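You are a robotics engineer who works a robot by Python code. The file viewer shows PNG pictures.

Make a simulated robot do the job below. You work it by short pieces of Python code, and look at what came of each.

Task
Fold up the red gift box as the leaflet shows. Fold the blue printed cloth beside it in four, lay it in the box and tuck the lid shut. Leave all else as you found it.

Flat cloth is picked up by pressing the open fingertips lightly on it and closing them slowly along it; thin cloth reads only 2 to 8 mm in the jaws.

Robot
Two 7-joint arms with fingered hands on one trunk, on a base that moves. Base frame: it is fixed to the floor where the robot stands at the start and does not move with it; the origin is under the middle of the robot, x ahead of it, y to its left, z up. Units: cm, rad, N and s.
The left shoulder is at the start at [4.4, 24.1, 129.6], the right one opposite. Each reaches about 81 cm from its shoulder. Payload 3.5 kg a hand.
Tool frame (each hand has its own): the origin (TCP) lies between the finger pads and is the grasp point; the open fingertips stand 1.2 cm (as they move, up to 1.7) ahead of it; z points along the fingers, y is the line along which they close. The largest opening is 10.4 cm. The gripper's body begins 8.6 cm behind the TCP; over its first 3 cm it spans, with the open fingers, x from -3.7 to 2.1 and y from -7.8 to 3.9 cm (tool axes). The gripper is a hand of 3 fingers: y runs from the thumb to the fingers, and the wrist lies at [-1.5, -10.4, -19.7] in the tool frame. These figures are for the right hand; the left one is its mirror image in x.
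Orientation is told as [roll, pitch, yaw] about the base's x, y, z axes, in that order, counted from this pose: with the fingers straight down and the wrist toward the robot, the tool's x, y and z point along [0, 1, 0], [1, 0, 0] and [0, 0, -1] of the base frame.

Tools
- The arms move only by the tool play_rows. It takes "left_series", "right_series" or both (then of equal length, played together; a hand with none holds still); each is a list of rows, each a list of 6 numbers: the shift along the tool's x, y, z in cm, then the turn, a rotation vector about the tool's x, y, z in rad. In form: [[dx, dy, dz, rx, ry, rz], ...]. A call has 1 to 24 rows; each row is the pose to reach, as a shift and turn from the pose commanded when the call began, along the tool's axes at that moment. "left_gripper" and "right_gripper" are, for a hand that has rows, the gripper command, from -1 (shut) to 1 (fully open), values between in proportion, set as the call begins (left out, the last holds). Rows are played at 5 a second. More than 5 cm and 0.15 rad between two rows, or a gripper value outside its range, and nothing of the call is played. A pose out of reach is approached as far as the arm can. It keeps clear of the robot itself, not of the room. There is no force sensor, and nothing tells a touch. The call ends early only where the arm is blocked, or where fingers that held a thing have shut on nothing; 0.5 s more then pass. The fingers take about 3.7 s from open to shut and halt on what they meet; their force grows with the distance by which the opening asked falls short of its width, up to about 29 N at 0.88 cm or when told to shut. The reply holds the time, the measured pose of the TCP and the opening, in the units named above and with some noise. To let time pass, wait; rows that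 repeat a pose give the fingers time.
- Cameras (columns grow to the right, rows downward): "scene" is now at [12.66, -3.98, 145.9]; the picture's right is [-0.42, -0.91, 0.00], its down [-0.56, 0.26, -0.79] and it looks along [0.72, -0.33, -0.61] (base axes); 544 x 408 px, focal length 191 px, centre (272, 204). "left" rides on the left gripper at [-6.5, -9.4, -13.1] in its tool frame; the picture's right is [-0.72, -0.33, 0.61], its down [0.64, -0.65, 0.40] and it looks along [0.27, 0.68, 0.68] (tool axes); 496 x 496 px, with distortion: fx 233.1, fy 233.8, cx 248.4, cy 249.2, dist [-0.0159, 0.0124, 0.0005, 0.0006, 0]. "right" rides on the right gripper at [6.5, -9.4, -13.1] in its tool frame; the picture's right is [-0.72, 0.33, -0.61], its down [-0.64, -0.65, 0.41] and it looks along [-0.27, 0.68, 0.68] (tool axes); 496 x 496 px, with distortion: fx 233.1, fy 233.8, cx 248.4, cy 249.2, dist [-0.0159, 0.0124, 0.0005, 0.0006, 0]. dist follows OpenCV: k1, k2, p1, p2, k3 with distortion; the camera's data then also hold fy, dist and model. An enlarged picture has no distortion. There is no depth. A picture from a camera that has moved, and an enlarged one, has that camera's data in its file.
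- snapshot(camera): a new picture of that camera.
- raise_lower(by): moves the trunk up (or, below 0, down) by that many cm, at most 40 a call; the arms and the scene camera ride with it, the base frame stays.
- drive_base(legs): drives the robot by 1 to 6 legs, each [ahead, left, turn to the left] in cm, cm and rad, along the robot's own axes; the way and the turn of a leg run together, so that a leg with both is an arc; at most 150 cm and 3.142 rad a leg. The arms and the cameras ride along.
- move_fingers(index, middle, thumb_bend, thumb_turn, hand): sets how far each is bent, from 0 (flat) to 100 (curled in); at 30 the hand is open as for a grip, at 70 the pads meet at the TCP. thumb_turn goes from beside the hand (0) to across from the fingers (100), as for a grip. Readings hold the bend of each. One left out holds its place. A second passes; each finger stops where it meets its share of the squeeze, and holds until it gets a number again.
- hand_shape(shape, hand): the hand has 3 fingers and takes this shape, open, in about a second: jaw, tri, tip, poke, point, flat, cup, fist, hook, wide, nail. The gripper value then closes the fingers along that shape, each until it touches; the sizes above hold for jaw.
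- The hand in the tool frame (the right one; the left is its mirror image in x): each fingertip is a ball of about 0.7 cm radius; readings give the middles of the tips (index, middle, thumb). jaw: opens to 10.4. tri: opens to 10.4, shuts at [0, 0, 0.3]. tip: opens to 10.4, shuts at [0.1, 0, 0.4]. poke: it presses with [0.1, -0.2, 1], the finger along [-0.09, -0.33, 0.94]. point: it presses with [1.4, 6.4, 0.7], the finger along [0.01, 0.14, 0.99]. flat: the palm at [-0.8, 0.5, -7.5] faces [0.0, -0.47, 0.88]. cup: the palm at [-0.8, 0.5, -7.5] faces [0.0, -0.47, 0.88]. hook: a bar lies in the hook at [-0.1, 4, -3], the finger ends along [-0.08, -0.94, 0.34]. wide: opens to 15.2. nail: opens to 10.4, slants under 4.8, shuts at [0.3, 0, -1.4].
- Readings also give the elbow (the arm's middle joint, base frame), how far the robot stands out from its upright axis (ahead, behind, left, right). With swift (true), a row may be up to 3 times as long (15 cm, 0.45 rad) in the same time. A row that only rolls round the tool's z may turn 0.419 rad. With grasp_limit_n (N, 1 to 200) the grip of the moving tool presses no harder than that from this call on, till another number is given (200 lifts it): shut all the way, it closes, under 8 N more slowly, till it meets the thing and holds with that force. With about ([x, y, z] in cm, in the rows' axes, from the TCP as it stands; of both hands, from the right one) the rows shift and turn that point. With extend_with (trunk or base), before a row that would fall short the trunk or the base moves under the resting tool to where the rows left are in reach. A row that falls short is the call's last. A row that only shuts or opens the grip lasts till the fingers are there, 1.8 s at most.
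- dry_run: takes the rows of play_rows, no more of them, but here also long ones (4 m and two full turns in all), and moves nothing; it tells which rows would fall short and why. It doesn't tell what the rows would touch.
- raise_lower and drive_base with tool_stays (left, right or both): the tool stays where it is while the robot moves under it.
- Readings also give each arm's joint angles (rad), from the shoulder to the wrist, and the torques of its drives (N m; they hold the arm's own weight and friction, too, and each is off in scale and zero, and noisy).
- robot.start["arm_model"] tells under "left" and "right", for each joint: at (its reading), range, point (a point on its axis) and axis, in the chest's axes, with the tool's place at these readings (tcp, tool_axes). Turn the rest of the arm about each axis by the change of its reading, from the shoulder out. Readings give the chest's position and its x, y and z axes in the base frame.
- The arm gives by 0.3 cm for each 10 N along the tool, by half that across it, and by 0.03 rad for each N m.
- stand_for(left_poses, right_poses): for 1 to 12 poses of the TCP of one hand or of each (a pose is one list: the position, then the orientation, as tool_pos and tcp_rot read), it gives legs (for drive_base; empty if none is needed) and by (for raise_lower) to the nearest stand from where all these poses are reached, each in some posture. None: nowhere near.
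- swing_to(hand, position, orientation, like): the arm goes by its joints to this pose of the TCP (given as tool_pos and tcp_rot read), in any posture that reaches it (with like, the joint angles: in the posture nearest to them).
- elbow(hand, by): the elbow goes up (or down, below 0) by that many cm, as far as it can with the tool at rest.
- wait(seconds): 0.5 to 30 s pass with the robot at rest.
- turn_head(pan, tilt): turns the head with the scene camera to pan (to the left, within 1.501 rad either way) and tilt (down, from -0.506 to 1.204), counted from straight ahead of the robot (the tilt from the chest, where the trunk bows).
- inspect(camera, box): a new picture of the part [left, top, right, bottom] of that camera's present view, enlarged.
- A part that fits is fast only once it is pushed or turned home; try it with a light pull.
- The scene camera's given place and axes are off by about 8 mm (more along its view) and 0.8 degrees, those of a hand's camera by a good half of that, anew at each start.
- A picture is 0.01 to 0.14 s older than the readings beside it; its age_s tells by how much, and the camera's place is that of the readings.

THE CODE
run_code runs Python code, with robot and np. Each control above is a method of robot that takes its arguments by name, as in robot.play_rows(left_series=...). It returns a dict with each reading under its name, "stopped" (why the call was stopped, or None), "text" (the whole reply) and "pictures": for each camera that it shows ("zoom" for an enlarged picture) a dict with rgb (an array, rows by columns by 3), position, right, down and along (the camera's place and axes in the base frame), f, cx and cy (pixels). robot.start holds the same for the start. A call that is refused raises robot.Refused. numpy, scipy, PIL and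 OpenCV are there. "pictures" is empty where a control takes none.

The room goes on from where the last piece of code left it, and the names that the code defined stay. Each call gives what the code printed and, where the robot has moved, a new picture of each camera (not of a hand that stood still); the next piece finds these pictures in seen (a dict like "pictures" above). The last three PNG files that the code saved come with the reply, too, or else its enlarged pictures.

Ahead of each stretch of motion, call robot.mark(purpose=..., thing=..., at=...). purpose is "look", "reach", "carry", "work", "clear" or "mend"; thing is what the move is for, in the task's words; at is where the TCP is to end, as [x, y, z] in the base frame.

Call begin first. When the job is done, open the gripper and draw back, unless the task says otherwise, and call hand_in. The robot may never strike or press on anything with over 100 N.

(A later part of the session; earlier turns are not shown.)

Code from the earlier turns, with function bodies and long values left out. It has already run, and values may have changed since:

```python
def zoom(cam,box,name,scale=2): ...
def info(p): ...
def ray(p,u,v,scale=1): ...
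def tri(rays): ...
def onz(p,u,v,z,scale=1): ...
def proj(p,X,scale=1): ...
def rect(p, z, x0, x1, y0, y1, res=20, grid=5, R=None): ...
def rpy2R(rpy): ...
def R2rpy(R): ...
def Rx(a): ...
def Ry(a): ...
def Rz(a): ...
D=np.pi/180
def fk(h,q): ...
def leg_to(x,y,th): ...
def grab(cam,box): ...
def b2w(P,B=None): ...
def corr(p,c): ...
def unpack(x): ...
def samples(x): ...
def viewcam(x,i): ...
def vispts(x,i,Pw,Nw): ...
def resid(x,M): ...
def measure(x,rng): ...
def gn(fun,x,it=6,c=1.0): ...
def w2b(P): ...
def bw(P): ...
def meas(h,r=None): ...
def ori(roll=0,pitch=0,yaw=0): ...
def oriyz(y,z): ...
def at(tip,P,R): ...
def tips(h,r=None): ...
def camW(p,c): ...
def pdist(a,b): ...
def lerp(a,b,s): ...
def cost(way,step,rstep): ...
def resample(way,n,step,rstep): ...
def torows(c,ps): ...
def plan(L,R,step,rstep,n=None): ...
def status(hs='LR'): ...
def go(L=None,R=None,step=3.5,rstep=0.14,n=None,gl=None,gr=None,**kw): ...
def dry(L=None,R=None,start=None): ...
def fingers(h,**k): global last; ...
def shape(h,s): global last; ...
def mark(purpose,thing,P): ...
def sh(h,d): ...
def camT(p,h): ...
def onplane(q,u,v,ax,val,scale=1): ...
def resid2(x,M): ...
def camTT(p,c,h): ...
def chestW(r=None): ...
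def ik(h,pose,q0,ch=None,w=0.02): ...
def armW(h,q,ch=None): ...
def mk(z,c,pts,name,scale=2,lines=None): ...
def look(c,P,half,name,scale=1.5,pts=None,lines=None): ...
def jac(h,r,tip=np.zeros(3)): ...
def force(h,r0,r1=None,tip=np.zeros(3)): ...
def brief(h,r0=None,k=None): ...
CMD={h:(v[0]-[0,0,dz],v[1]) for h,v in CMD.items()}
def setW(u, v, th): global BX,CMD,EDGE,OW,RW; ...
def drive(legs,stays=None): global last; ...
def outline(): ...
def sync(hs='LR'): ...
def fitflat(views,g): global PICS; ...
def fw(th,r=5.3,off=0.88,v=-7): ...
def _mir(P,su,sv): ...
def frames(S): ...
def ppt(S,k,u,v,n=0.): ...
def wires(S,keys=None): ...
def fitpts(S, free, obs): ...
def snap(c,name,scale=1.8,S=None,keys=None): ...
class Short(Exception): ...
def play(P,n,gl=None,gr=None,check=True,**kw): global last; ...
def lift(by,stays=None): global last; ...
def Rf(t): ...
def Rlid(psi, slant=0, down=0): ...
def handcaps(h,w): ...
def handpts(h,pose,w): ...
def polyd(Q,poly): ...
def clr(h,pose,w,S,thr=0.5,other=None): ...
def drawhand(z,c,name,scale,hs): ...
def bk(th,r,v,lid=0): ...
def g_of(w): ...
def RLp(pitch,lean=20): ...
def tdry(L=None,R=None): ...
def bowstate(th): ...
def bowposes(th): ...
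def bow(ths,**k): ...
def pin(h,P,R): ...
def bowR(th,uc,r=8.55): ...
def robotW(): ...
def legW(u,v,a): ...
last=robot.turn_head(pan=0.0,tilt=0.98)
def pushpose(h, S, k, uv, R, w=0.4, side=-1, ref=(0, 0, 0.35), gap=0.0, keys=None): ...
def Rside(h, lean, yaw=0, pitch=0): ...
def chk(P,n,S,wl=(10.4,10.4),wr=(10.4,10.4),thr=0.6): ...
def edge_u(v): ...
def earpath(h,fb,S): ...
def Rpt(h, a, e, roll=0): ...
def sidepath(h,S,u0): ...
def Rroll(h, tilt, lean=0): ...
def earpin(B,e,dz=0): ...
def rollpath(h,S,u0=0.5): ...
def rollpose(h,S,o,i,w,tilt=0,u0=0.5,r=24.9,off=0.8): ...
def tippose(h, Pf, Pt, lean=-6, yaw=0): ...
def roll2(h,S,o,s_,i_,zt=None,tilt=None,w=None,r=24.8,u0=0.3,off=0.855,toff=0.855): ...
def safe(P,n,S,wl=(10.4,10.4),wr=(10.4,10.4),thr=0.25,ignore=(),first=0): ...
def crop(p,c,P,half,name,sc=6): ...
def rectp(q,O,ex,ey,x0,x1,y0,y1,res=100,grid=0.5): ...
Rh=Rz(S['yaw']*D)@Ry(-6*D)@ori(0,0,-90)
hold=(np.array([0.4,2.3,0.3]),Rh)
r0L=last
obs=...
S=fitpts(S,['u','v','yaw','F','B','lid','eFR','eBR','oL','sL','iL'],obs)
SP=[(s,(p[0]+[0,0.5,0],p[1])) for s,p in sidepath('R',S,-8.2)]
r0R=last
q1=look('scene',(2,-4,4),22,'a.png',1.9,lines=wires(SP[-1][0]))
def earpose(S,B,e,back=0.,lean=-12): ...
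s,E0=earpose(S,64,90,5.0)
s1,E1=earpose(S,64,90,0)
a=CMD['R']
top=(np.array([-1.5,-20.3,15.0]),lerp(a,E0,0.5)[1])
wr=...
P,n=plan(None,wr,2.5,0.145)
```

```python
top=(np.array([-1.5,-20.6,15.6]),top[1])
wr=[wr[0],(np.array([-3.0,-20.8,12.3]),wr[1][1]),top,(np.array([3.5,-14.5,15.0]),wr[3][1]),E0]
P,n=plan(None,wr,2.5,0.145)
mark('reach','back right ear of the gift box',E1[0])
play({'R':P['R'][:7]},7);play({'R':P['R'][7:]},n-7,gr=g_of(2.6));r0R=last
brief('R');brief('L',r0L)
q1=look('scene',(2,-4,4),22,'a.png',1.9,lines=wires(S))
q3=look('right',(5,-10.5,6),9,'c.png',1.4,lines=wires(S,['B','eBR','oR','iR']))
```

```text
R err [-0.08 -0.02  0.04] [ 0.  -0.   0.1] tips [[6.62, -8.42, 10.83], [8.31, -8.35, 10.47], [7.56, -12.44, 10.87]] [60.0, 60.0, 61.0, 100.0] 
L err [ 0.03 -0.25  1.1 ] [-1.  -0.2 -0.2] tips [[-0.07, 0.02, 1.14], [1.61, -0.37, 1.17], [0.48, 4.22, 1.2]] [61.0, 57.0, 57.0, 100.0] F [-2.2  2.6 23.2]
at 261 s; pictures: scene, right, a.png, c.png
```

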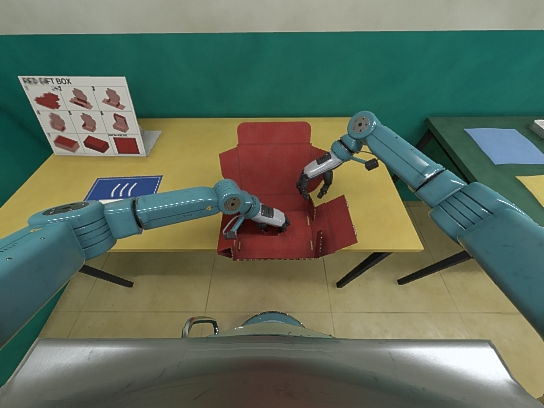

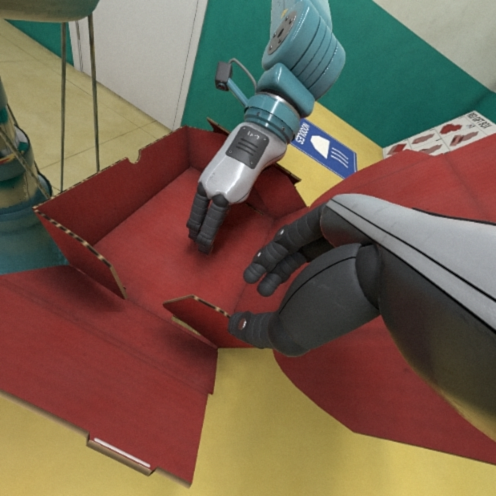

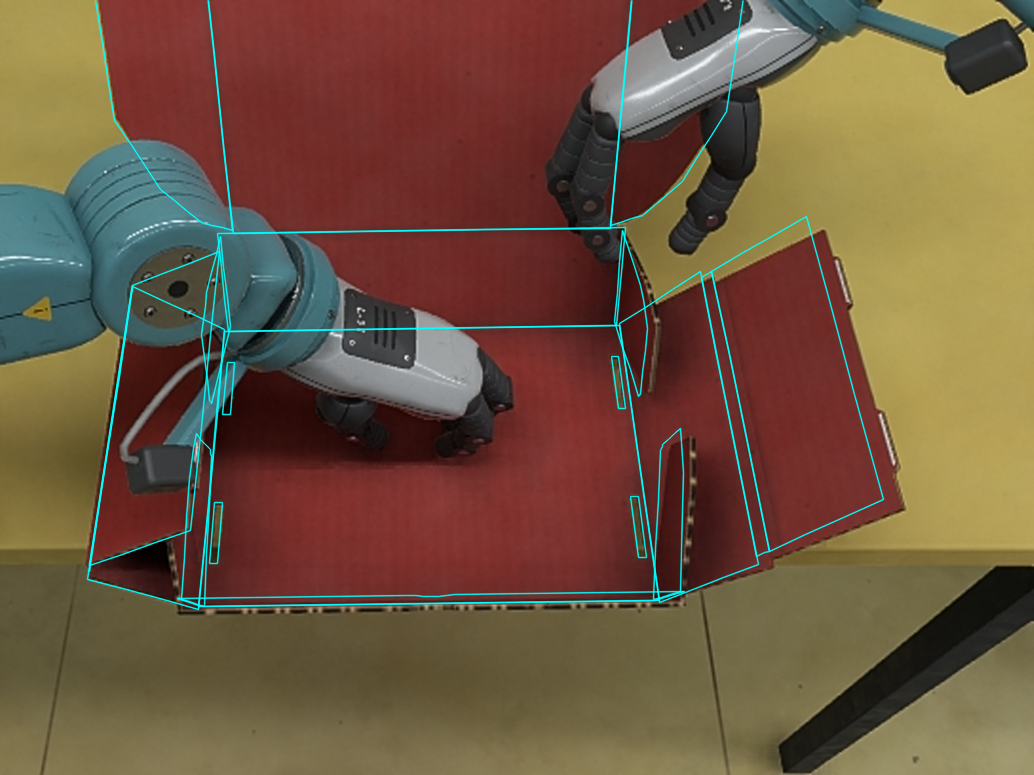

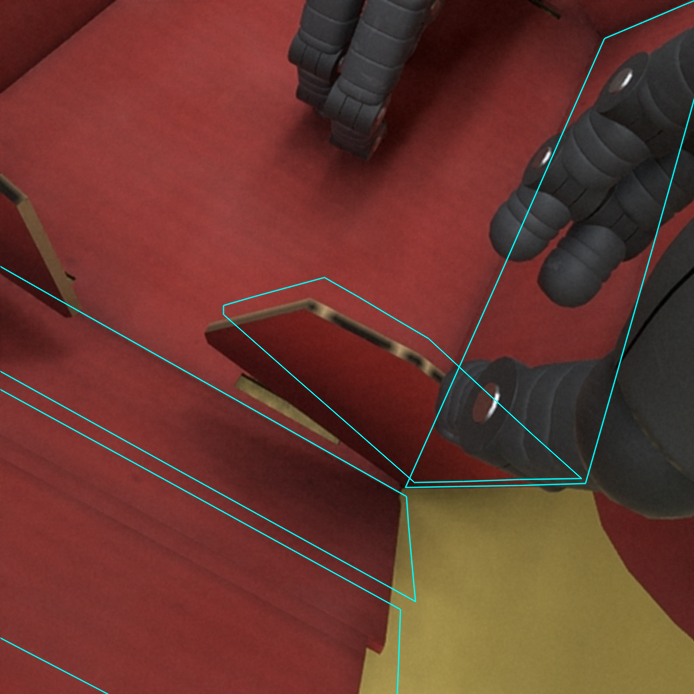

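```python
S.update(oR=47,eBR=85,F=70,eFR=77)
s1,E1=earpose(S,64,86,0)
go(R=[E1],n=3);go(R=[E1],n=1,gr=-1,grasp_limit_n=18);brief('R',r0R)
EP=[earpose(S,B,e)[1] for B,e in ((71,88),(78,91),(85,94),(91,96))]
EP[-1]=(EP[-1][0]+[0,0,-0.35],EP[-1][1])
mark('work','back wall of the gift box',EP[-1][0])
go(R=EP,n=7);brief('R',r0R);brief('L',r0L)
S.update(B=91,eBR=96,lid=-1)
q1=look('scene',(2,0,4),22,'a.png',1.9,lines=wires(S))
q3=look('right',(-1,13,6),12,'c.png',1.4,lines=wires(S))
```

```text
R err [-0.02 -0.02 -0.06] [ 0.  -0.2  0.2] tips [[4.65, -10.4, 6.41], [6.4, -10.21, 5.88], [5.42, -11.67, 6.31]] [71.0, 70.0, 69.0, 100.0] F [ 1.7 -0.  -0.1]
R err [-0.04  0.04  0.19] [ 0.  -0.4 -0. ] tips [[2.2, -9.39, 3.55], [3.97, -9.47, 3.99], [2.77, -10.66, 3.71]] [71.0, 71.0, 70.0, 100.0] F [-2.6 -3.2  9.7]
L err [ 0.03 -0.24  1.1 ] [-1.1 -0.2 -0.2] tips [[-0.07, 0.03, 1.15], [1.61, -0.36, 1.18], [0.48, 4.23, 1.2]] [61.0, 57.0, 57.0, 100.0] F [-2.1  2.5 22.9]
at 266 s; pictures: scene, right, a.png, c.png
```

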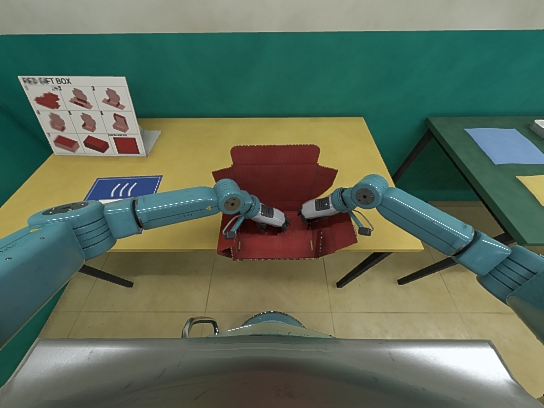

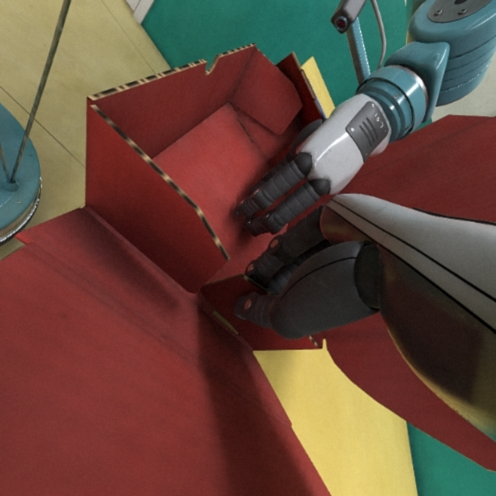

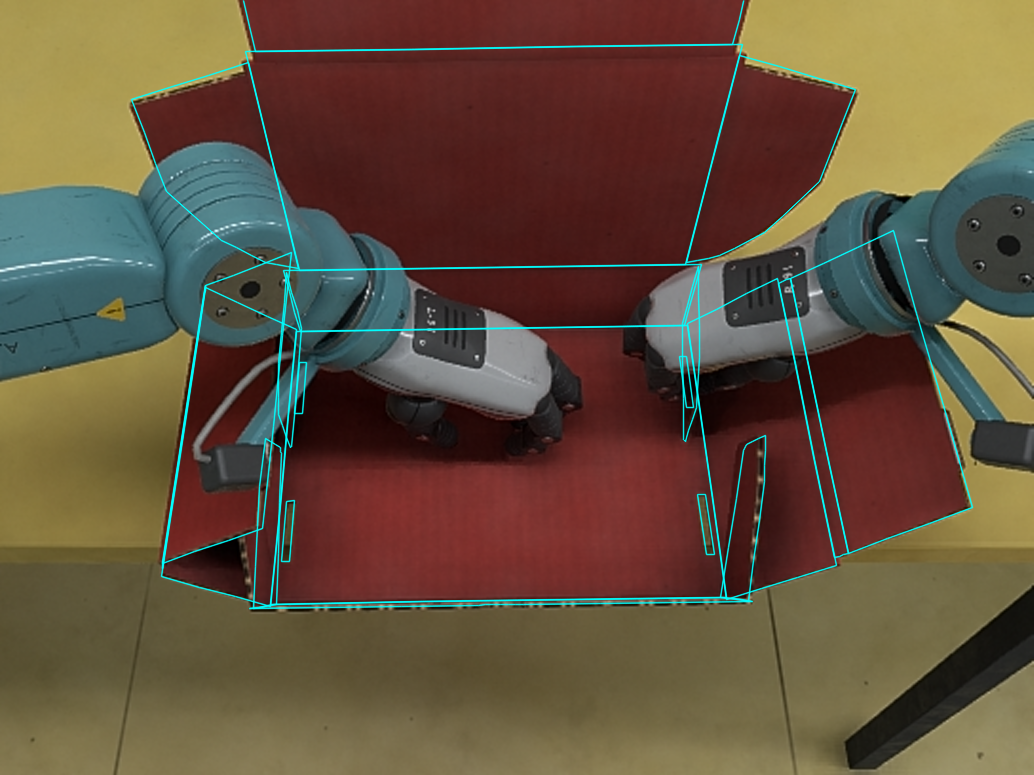

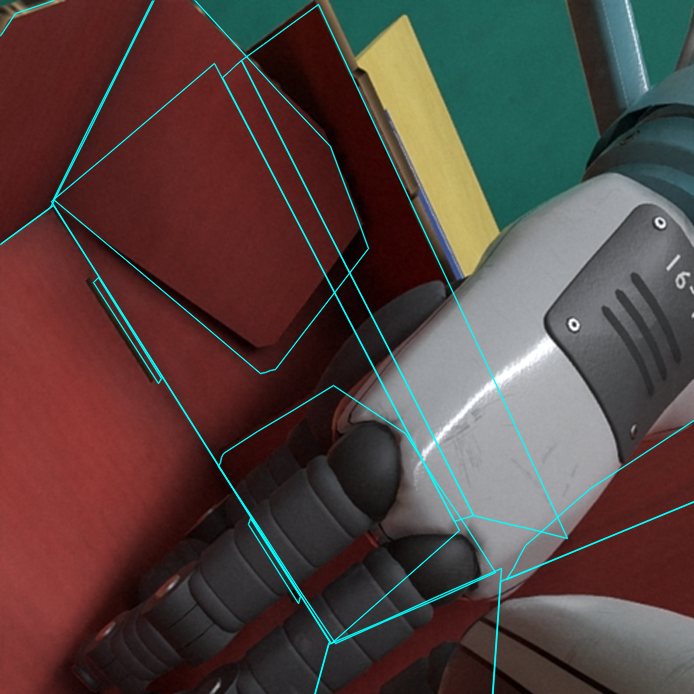

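```python
S.update(eFL=77,eBL=90)
S2=dict(S,F=84,eFL=90);U0=1.8
PL=[roll2('L',S,46,59,40,tilt=40,w=6.0,u0=U0),roll2('L',S,60,58,38,tilt=42,w=6.0,u0=U0),roll2('L',S2,75,58,38,tilt=40,w=6.0,u0=U0),roll2('L',S2,90,58,42,zt=4.2,u0=U0),
    roll2('L',S2,90,64,61,zt=3.6,u0=U0),roll2('L',S2,90,68,77,zt=3.0,u0=U0),roll2('L',S2,90,70,92,zt=2.6,u0=U0),roll2('L',S2,90,70,108,zt=2.3,u0=U0)]
for s,p,w,t in PL:
    tp=np.array([[0.25,0.7+w/2,.38],[0,-.75-w/2,.3]])@p[1].T+p[0]
    print(s['oL'],s['sL']+s['iL'],p[0].round(1),round(w,1),round(t),tp.round(1).tolist(),clr('L',p,w,s,0.5,('R',CMD['R'],0)))
p0=PL[0][1]
wl=[(np.array([0.4,2.6,9.5]),Rh),(np.array([0.8,9,13.]),lerp(CMD['L'],p0,0.4)[1]),(p0[0]+[0,0.3,3.8],lerp(CMD['L'],p0,0.9)[1]),(p0[0]+[0,0.3,0.5],p0[1])]
P,n=plan(wl,None,3,0.14);print(n);safe(P,n,S,(3.5,6),(0,0),0.3,first=1)
tdry(L=wl+[p for s,p,w,t in PL])
```

```text
46 99 [ 1.1 17.7  7.2] 6.0 40 [[1.2, 14.7, 9.3], [1.3, 20.4, 4.6]] {'iL:i3': -0.0, 'iL:m3': 0.1}
60 96 [ 1.1 15.6  7.3] 6.0 42 [[1.3, 12.6, 9.5], [1.3, 18.2, 4.6]] {'iL:i3': -0.1, 'iL:m3': 0.1}
75 96 [ 1.2 13.3  6.8] 6.0 40 [[1.3, 10.2, 8.9], [1.4, 16.0, 4.1]] {'oL:t3': 0.3, 'iL:i3': -0.1, 'iL:m3': 0.1}
90 100 [ 1.2 11.4  6.2] 5.7 24 [[1.4, 8.0, 7.3], [1.3, 14.6, 4.4]] {'eBL:t3': 0.4, 'oL:t3': 0.0, 'iL:i3': -0.1, 'iL:m3': 0.1}
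90 125 [ 1.1 11.6  4.8] 4.8 13 [[1.4, 8.5, 5.1], [1.1, 14.6, 3.8]] {'eBL:t3': 0.4, 'oL:t3': 0.0, 'iL:i3': -0.1, 'iL:m3': 0.1}
90 145 [ 1.  12.   3.7] 3.7 6 [[1.4, 9.5, 3.7], [1.0, 14.6, 3.2]] {'eBL:t3': 0.4, 'oL:t3': 0.0, 'iL:i3': -0.1, 'iL:m3': 0.0}
90 162 [ 1.  12.6  3.1] 2.5 0 [[1.3, 10.6, 2.8], [0.9, 14.6, 2.8]] {'eBL:t3': 0.4, 'oL:t1': 0.4, 'oL:t3': 0.0, 'sL:t1': 0.4, 'iL:i3': -0.0, 'iL:m3': 0.0}
90 178 [ 0.9 13.2  2.7] 1.2 -3 [[1.3, 11.9, 2.3], [0.9, 14.6, 2.5]] {'eBL:t3': 0.4, 'oL:t1': 0.4, 'oL:t3': 0.0, 'sL:t1': 0.4, 'iL:i3': -0.0, 'iL:m3': 0.0}
10
every row is in reach
at 266 s; pictures: scene
```

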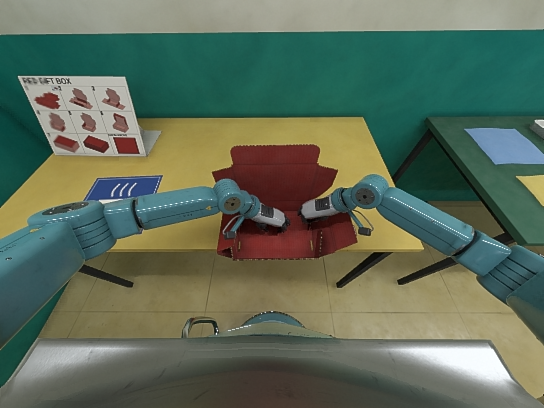

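```python
mark('mend','left side wall of the gift box',PL[3][1][0])
play(P,n,gl=g_of(5.9),grasp_limit_n=18);r0L=last;brief('L');brief('R',r0R)
q1=look('scene',(0,6,4),16,'b.png',1.5,lines=wires(S))
go(L=[p for s,p,w,t in PL[:4]],step=1.5,rstep=0.1);brief('L',r0L,0);brief('R',r0R)
q1=look('scene',(0,3,4),18,'a.png',1.6,lines=wires(PL[3][0]))
q3=look('right',(-1,12,5),12,'c.png',1.4)
```

```text
L err [-0.14  0.22 -0.35] [-0.9  0.2  0. ] tips [[0.26, 15.21, 9.32], [2.02, 15.2, 9.57], [1.09, 20.87, 4.66]] [48.0, 47.0, 49.0, 100.0] 
R err [-0.08  0.1   0.15] [ 0.  -0.2  0.1] tips [[2.54, -9.34, 3.63], [3.98, -9.31, 3.95], [2.75, -10.47, 3.88]] [70.0, 71.0, 70.0, 100.0] F [-4.3 -2.4  9.7]
L err [0.   0.17 0.03] [-1.2 -0.3  0.3] tips [[0.45, 8.01, 7.36], [2.38, 8.11, 7.55], [1.24, 14.83, 4.28]] [47.0, 47.0, 48.0, 100.0] F [-2.   3.7  6.3]
R err [0.06 0.05 0.21] [ 0.1 -0.3 -0. ] tips [[2.21, -9.36, 3.55], [4.12, -9.36, 4.02], [2.82, -10.53, 3.86]] [70.0, 71.0, 69.0, 100.0] F [-1.9 -3.1 10.4]
at 270 s; pictures: scene, left, b.png, a.png, c.png
```

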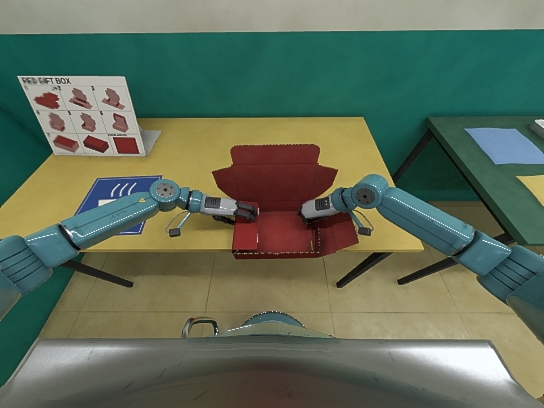

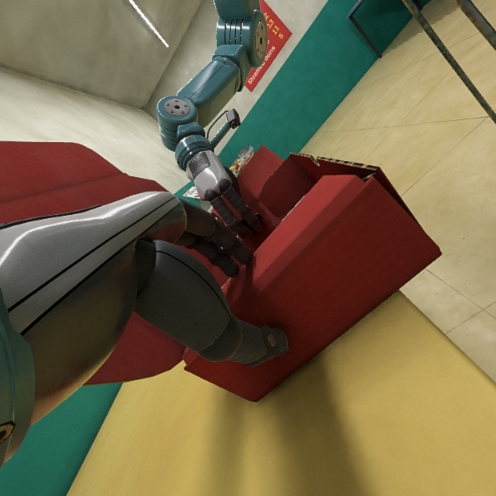

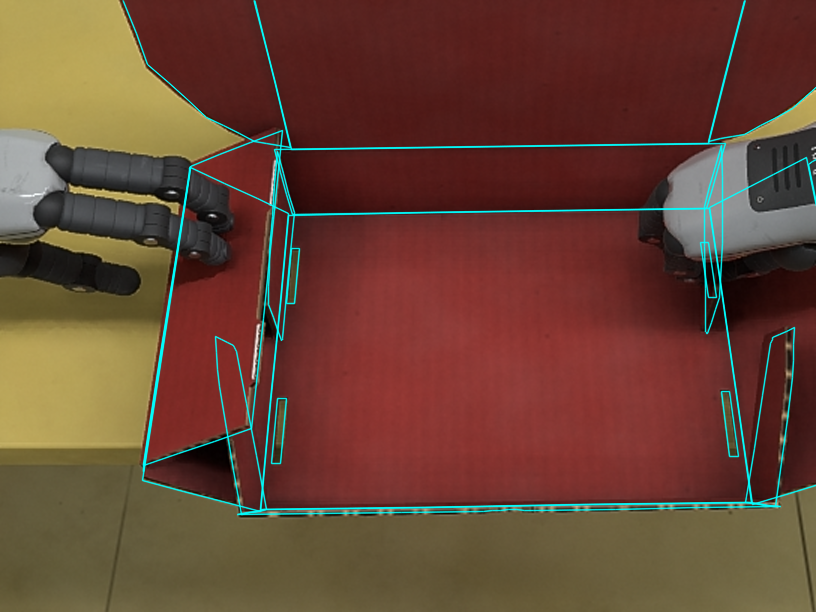

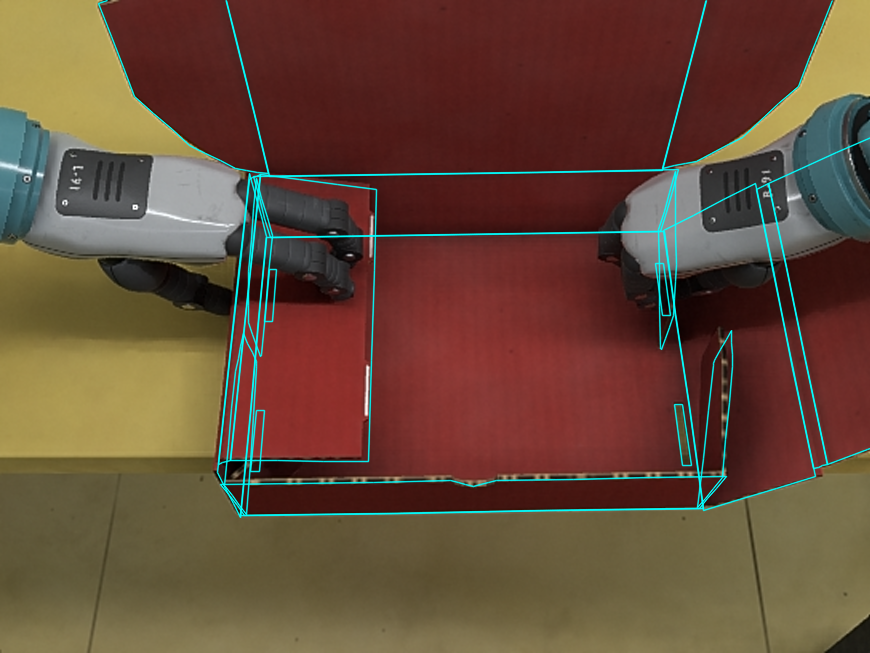

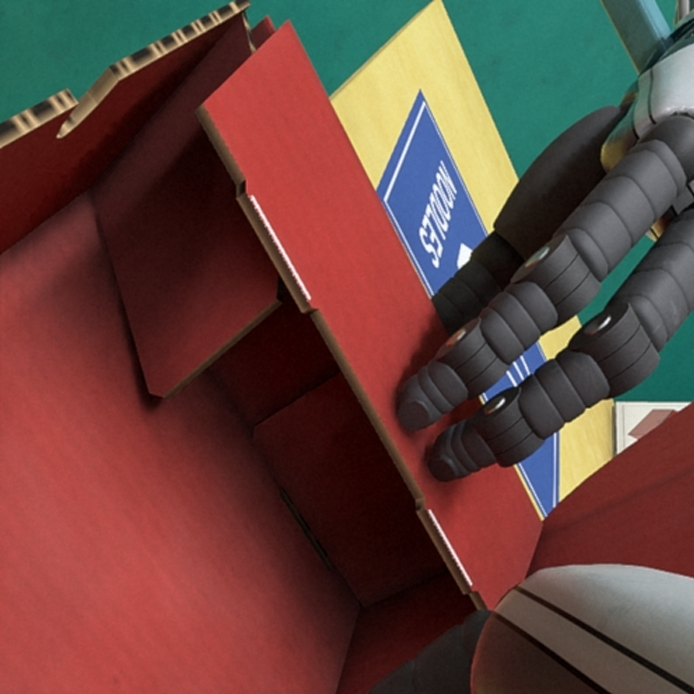

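```python
S3=fitpts(dict(PL[3][0],eFL=115),['eFL','F','oL','iL'],[(q3,1.4,(160,397),'eFL',-9.4,20.3),(q3,1.4,(149,395),'eFL',-9.0,20.0),(q3,1.4,(282,300),'eFL',-13.7,20.3),(q1,1.6,(724,474),'F',-15.5,-12.1),(q3,1.4,(245,5),'F',-15.5,12.1),(q1,1.6,(362,458),'iL',-8.1,26.5),(q3,1.4,(200,108),'iL',-8.1,26.5),(q1,1.6,(215,474),'oL',-8.82,19.08)])
T=frames(S3)
for k in [(-15.3,11.95),(-15.1,15),(-14.9,17.8),(-13.7,20.3),(-9.2,20.3)]:
    p=ppt(S3,'eFL',*k);print(k,p.round(2),((p-T['iL'][1])@T['iL'][0]).round(2))
```

```text
{'eFL': 138.4, 'F': 84.6, 'oL': 88.4, 'iL': 41.4} res [ 0.05  0.    0.03  0.04 -0.11 -0.01  0.09  0.04  0.39 -0.19  0.11  0.04
  0.02  0.01 -0.11 -0.1 ]
(-15.3, 11.95) [-9.88 12.98  6.71] [-9.32 19.86  0.64]
(-15.1, 15) [-7.77 10.77  6.7 ] [-7.29 22.12  0.34]
(-14.9, 17.8) [-5.83  8.74  6.67] [-5.42 24.2   0.08]
(-13.7, 20.3) [-4.01  6.93  5.63] [-3.65 26.19  0.86]
(-9.2, 20.3) [-3.58  6.94  1.15] [-3.23 26.8   5.3 ]
at 270 s; pictures: none, as the robot has not moved
```

```python
Sn=dict(S3,eBR=96)
Rf=Rz(S['yaw']*D)@Ry(-14*D)@ori(0,0,90)
def fpush(F,gap=0):
    return pushpose('R',dict(Sn,F=F),'F',(-14.7,4.5),Rf,w=0.4,gap=gap)
f0=fpush(84,0.8);f1=fpush(92)
print(f0[0].round(2),f1[0].round(2))
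wr=[(np.array([2.2,-9.6,9.4]),CMD['R'][1]),(np.array([-7,-1,10.]),Rf),(f0[0]+[-0.3,-0.5,2.8],Rf),f0]
mark('mend','front wall of the gift box, to free its left ear',f1[0])
go(R=[sh('R',(0,0,0.3))],n=2,gr=g_of(1.2))
go(R=[wr[0]],n=2)
P,n=plan(None,wr[1:],3,0.14);safe(P,n,Sn,(5.9,5.9),(1.2,0.4),0.3)
play(P,n,gr=g_of(0.4));r0R=last
go(R=[f1],L=[sh('L',(0,0,0.35))],n=4);brief('R',r0R);brief('L',r0L,0)
q1=look('scene',(0,3,4),18,'a.png',1.6,lines=wires(dict(Sn,F=92)))
q3=look('right',(-3,10,3),9,'c.png',1.4)
q2=look('left',(-5,11,6),9,'b.png',1.4)
```

```text
[-12.46   5.44   6.15] [-10.79   5.5    6.54]
R err [ 0.05  0.01 -0.04] [-0.1 -0.1 -0. ] tips [[-11.3, 6.42, 6.0], [-9.54, 6.41, 6.38], [-10.67, 4.49, 6.17]] [68.0, 68.0, 68.0, 100.0] F [-0.7  0.9 -1.4]
L err [-0.06  0.21 -0.29] [-0.8  0.2  0.2] tips [[0.46, 8.27, 7.26], [2.26, 8.26, 7.47], [1.17, 14.9, 4.34]] [48.0, 48.0, 48.0, 100.0] F [-1.8  2.7  1.9]
at 276 s; pictures: scene, right, a.png, c.png, b.png
```

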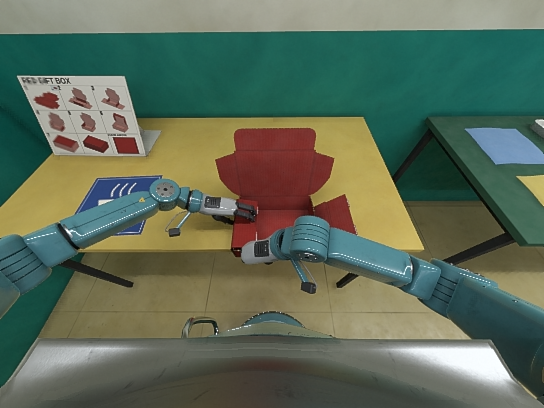

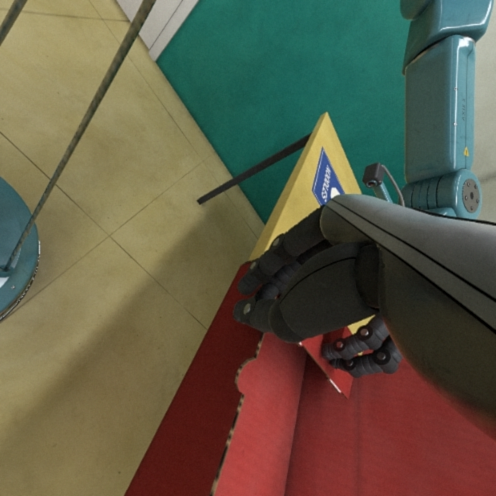

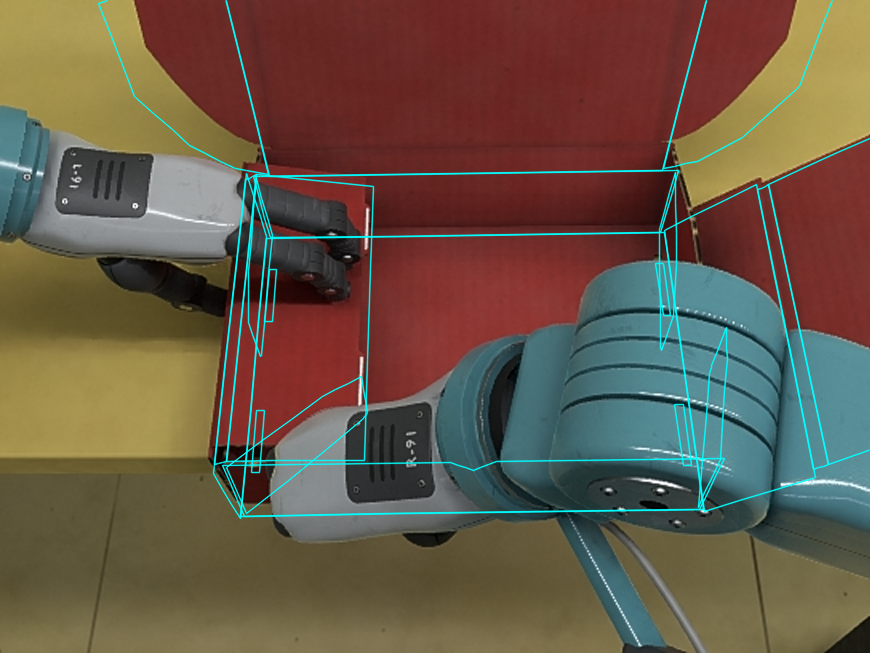

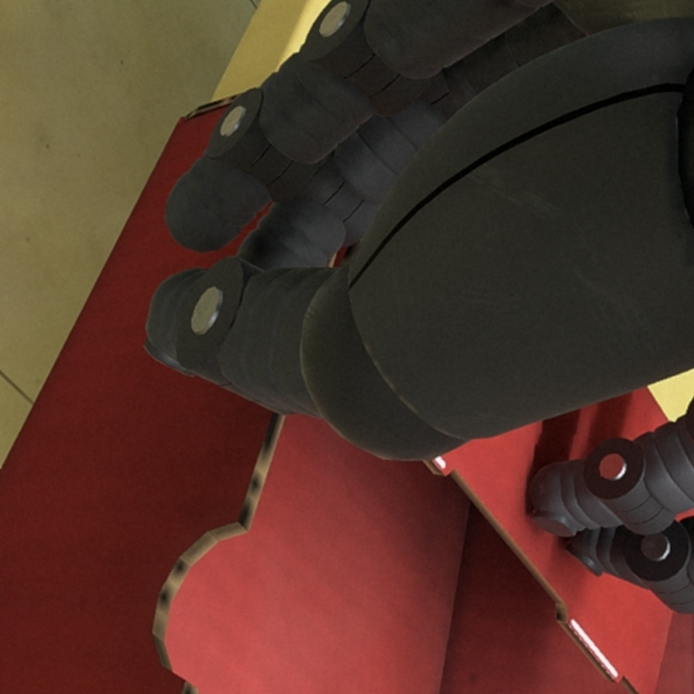

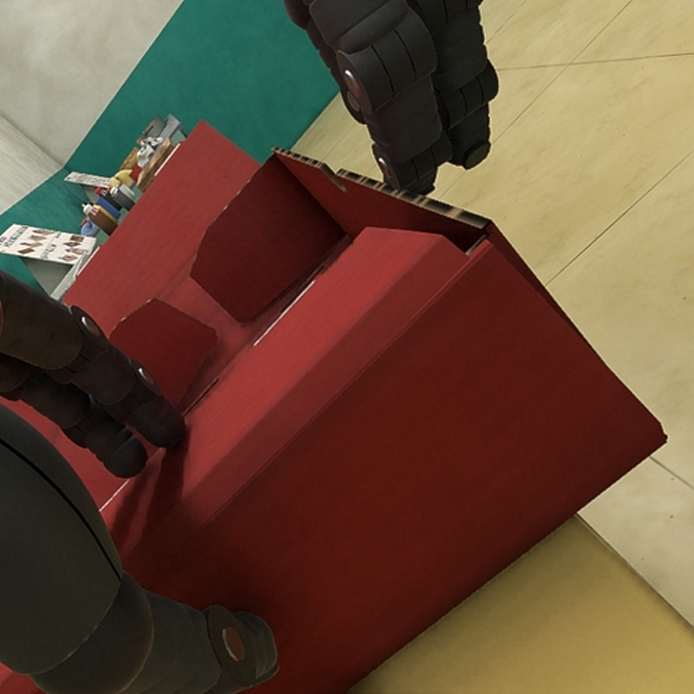

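```python
qa=look('scene',(-7.5,12.5,6.5),4.5,'a.png',1.3)
qb=look('scene',(8,12.5,6.5),5,'b.png',1.3)
qc=look('right',(6,8,3),9,'c.png',1.5)
```

```text
at 276 s; pictures: a.png, b.png, c.png
```

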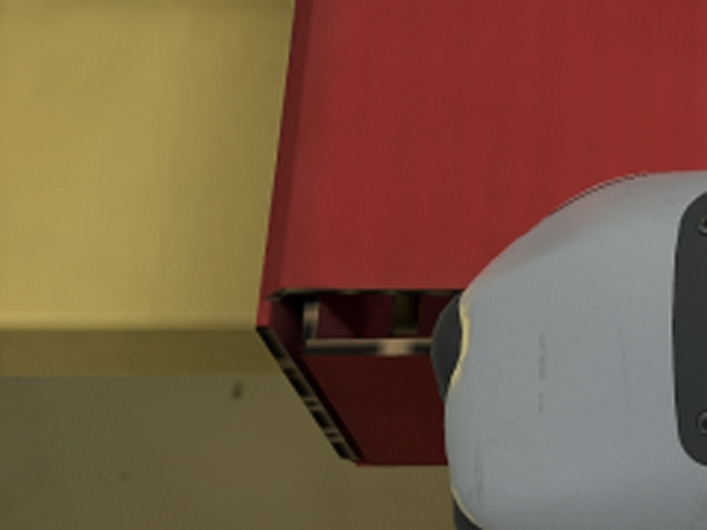

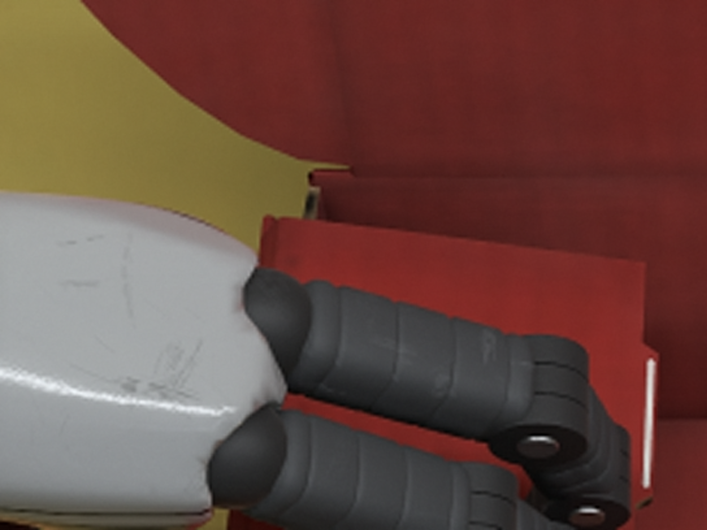

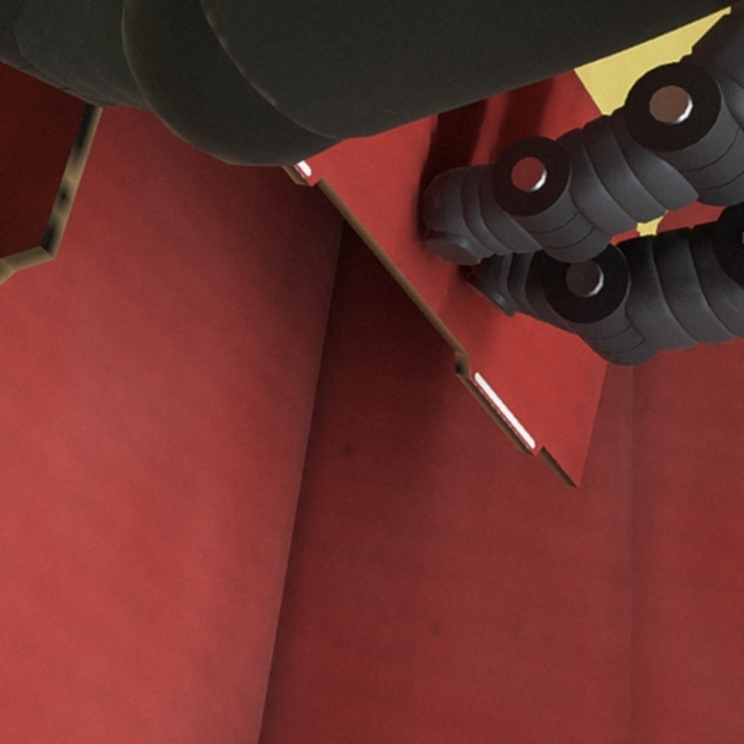

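```python
obs=[(qa,1.3,(352,462),'oL',-8.82,12.32),(qa,1.3,(260,327),'oL',-8.82,19.08),(qa,1.3,(305,346),'F',-15.5,12.1),(qb,1.3,(311,177),'B',15.5,12.1),(qb,1.3,(645,263),'iL',8.1,26.5),(qb,1.3,(264,219),'oL',8.82,19.08),(qc,1.5,(578,485),'iL',8.1,26.5),(q1,1.6,(673,143),'B',15.5,-12.1),(q1,1.6,(759,179),'oR',8.82,-19.08),(q2,1.4,(667,437),'oL',-8.82,12.32)]
S=fitpts(dict(Sn,eFL=90,F=90,B=82),['u','v','yaw','F','B','oL','iL'],obs)
S2=dict(S,F=88,B=87);U0=1.5
PL=[roll2('L',S2,90,64,61,zt=3.6,u0=U0),roll2('L',S2,90,68,77,zt=3.0,u0=U0),roll2('L',S2,90,70,92,zt=2.6,u0=U0),roll2('L',S2,90,70,108,zt=2.3,u0=U0)]
for s,p,w,t in PL: print(p[0].round(1),round(w,1))
mark('mend','left inner wall of the gift box',PL[-1][1][0])
go(L=[PL[0][1]],n=4,gl=g_of(4.7),grasp_limit_n=18);brief('L',r0L,0)
q1=look('scene',(0,6,4),14,'a.png',1.6,lines=wires(PL[0][0]))
qc=look('right',(3,8,3),9,'c.png',1.3)
```

```text
{'u': 0.6, 'v': 1.3, 'yaw': 1.4, 'F': 85.7, 'B': 80.5, 'oL': 84.4, 'iL': 47.6} res [ 0.11  0.02 -0.21 -0.06 -0.09 -0.01  0.03 -0.11  0.05  0.02 -0.09 -0.08
 -0.05  0.16  0.22  0.07 -0.16 -0.23  0.18 -0.17]
[ 1.6 11.5  4.8] 4.8
[ 1.5 11.9  3.7] 3.7
[ 1.5 12.5  3.1] 2.5
[ 1.5 13.1  2.7] 1.2
L err [-0.07  0.1   0.1 ] [-0.9 -0.3 -0.1] tips [[0.94, 8.55, 5.13], [2.68, 8.52, 5.34], [1.61, 14.38, 3.91]] [52.0, 52.0, 52.0, 100.0] F [-5.6  5.  10.4]
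at 277 s; pictures: scene, left, a.png, c.png
```

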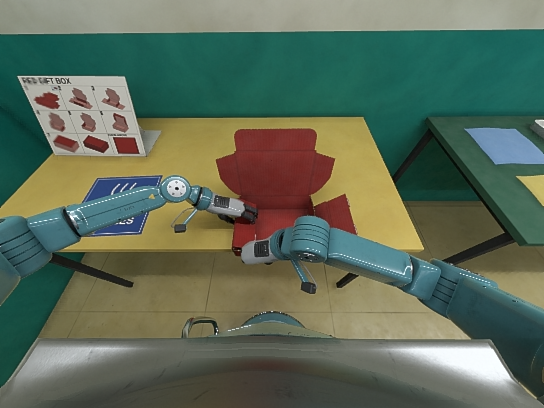

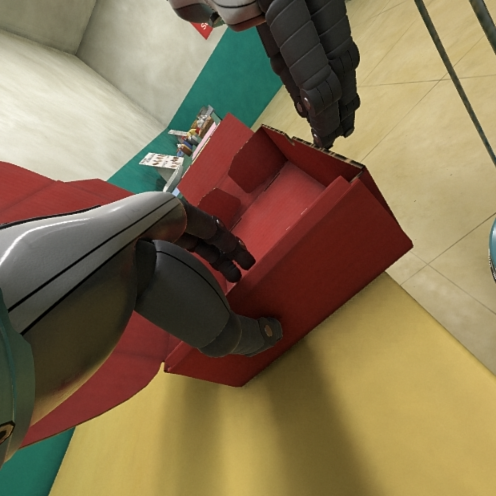

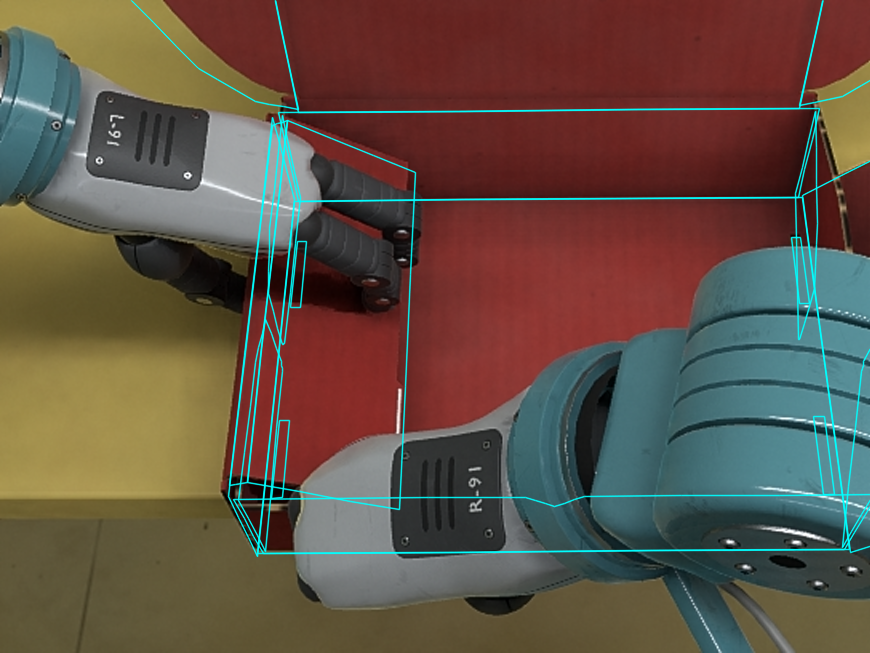

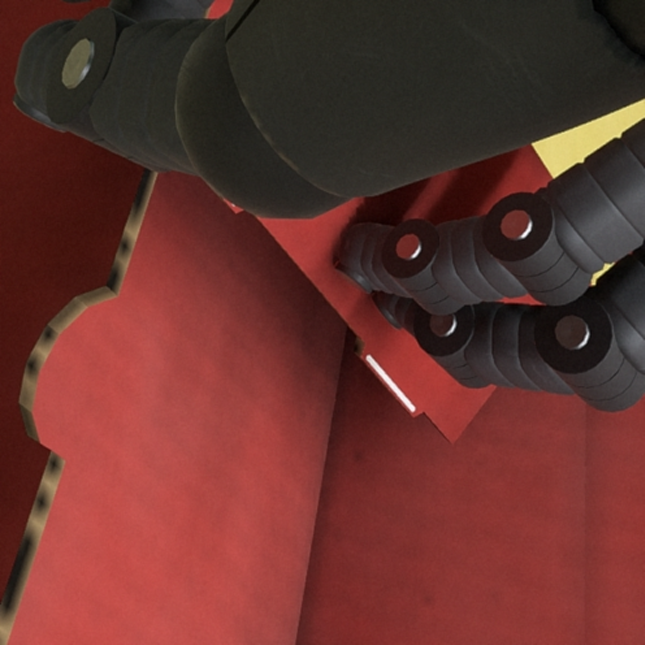

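```python
go(L=[PL[1][1]],n=2,gl=g_of(3.5));brief('L',r0L,0)
go(L=[PL[2][1]],n=2,gl=g_of(2.3));brief('L',r0L,0)
pf=(np.array([1.5,13.1,2.6]),Rz(S['yaw']*D)@Rroll('L',-1,-4))
Rp=Rz(S['yaw']*D)@Ry(-8*D)@Rx(-8*D)@ori(0,0,90)
hp=(np.array([-3.6,9.0,10.2]),Rp)
P,n=plan([pf],[sh('R',(-0.5,0,3)),hp],2.5,0.14,n=6)
safe({'R':P['R']},n,dict(S2,oL=90,sL=68,iL=112),(1.2,1.2),(0.4,0.4),0.3,first=1)
play(P,n,gl=g_of(0.3),grasp_limit_n=18);brief('L',r0L,0);brief('R');print(last['left_gripper_width']);r0R=last
qa=look('right',(-4,12.8,0.4),3.2,'a.png',1.3)
qb=look('right',(-6,13,6),5,'b.png',1.5)
q2=look('left',(-3,13,5),9,'c.png',1.4)
```

```text
L err [ 0.03 -0.3   0.82] [-2.3 -0.4 -0.3] tips [[1.05, 8.5, 4.55], [2.74, 8.45, 4.78], [1.62, 14.38, 3.91]] [52.0, 51.0, 53.0, 100.0] F [-5.4  1.8 21.8]
L err [ 0.08 -0.81  1.37] [-3.3 -0.9 -0.1] tips [[1.16, 8.28, 4.17], [2.78, 8.41, 4.51], [1.59, 14.47, 4.02]] [50.0, 50.0, 53.0, 100.0] F [-5.9 -2.7 29.6]
L err [ 0.13 -1.15  1.77] [-4.2 -1.1 -0.3] tips [[1.08, 8.42, 4.17], [2.81, 8.4, 4.32], [1.56, 14.53, 4.08]] [49.0, 48.0, 54.0, 100.0] F [-5.  -8.1 33.7]
R err [-0.   -0.02 -0.09] [0.2 0.  0.1] tips [[-4.19, 9.84, 9.55], [-2.4, 9.8, 9.76], [-3.6, 7.92, 9.92]] [68.0, 68.0, 68.0, 100.0] 
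4.96
at 281 s; pictures: scene, right, left, a.png, b.png, c.png
```

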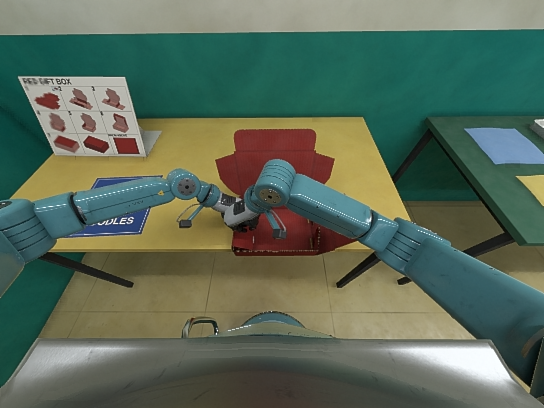

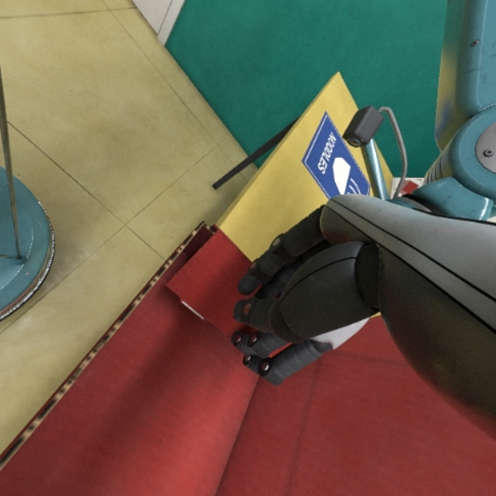

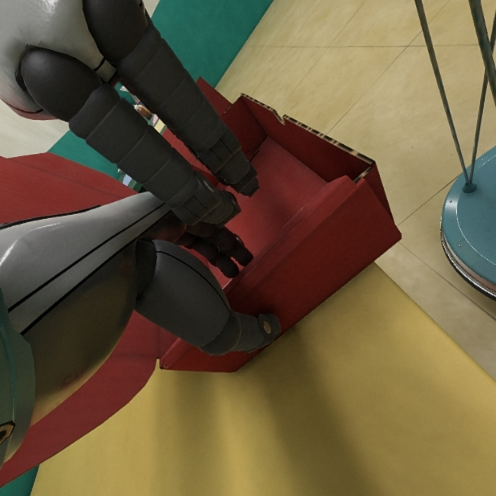

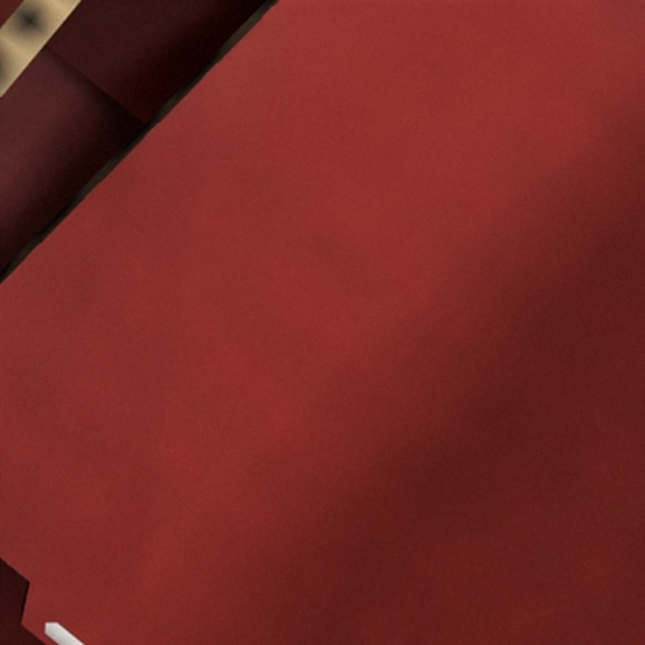

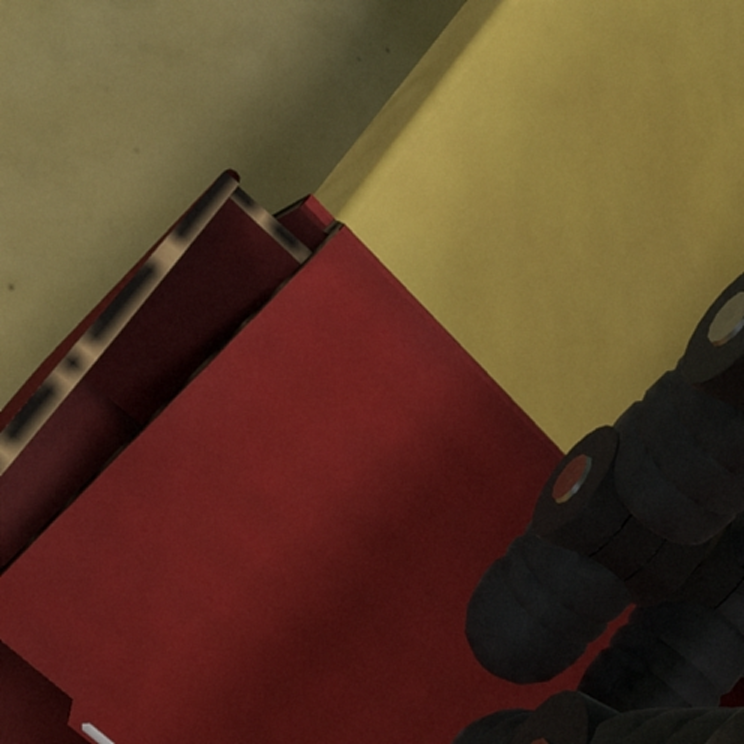

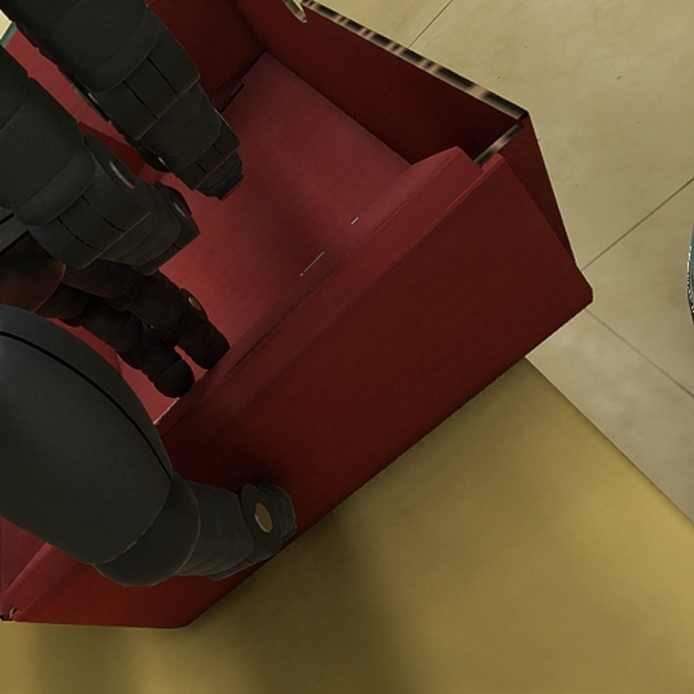

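```python
qa=look('scene',(0,4,4),19,'a.png',1.9)
qb=look('right',(3,9,3),9,'b.png',1.5)
qc=look('left',(7,13,6),6,'c.png',1.4)
```

```text
at 281 s; pictures: a.png, b.png, c.png
```

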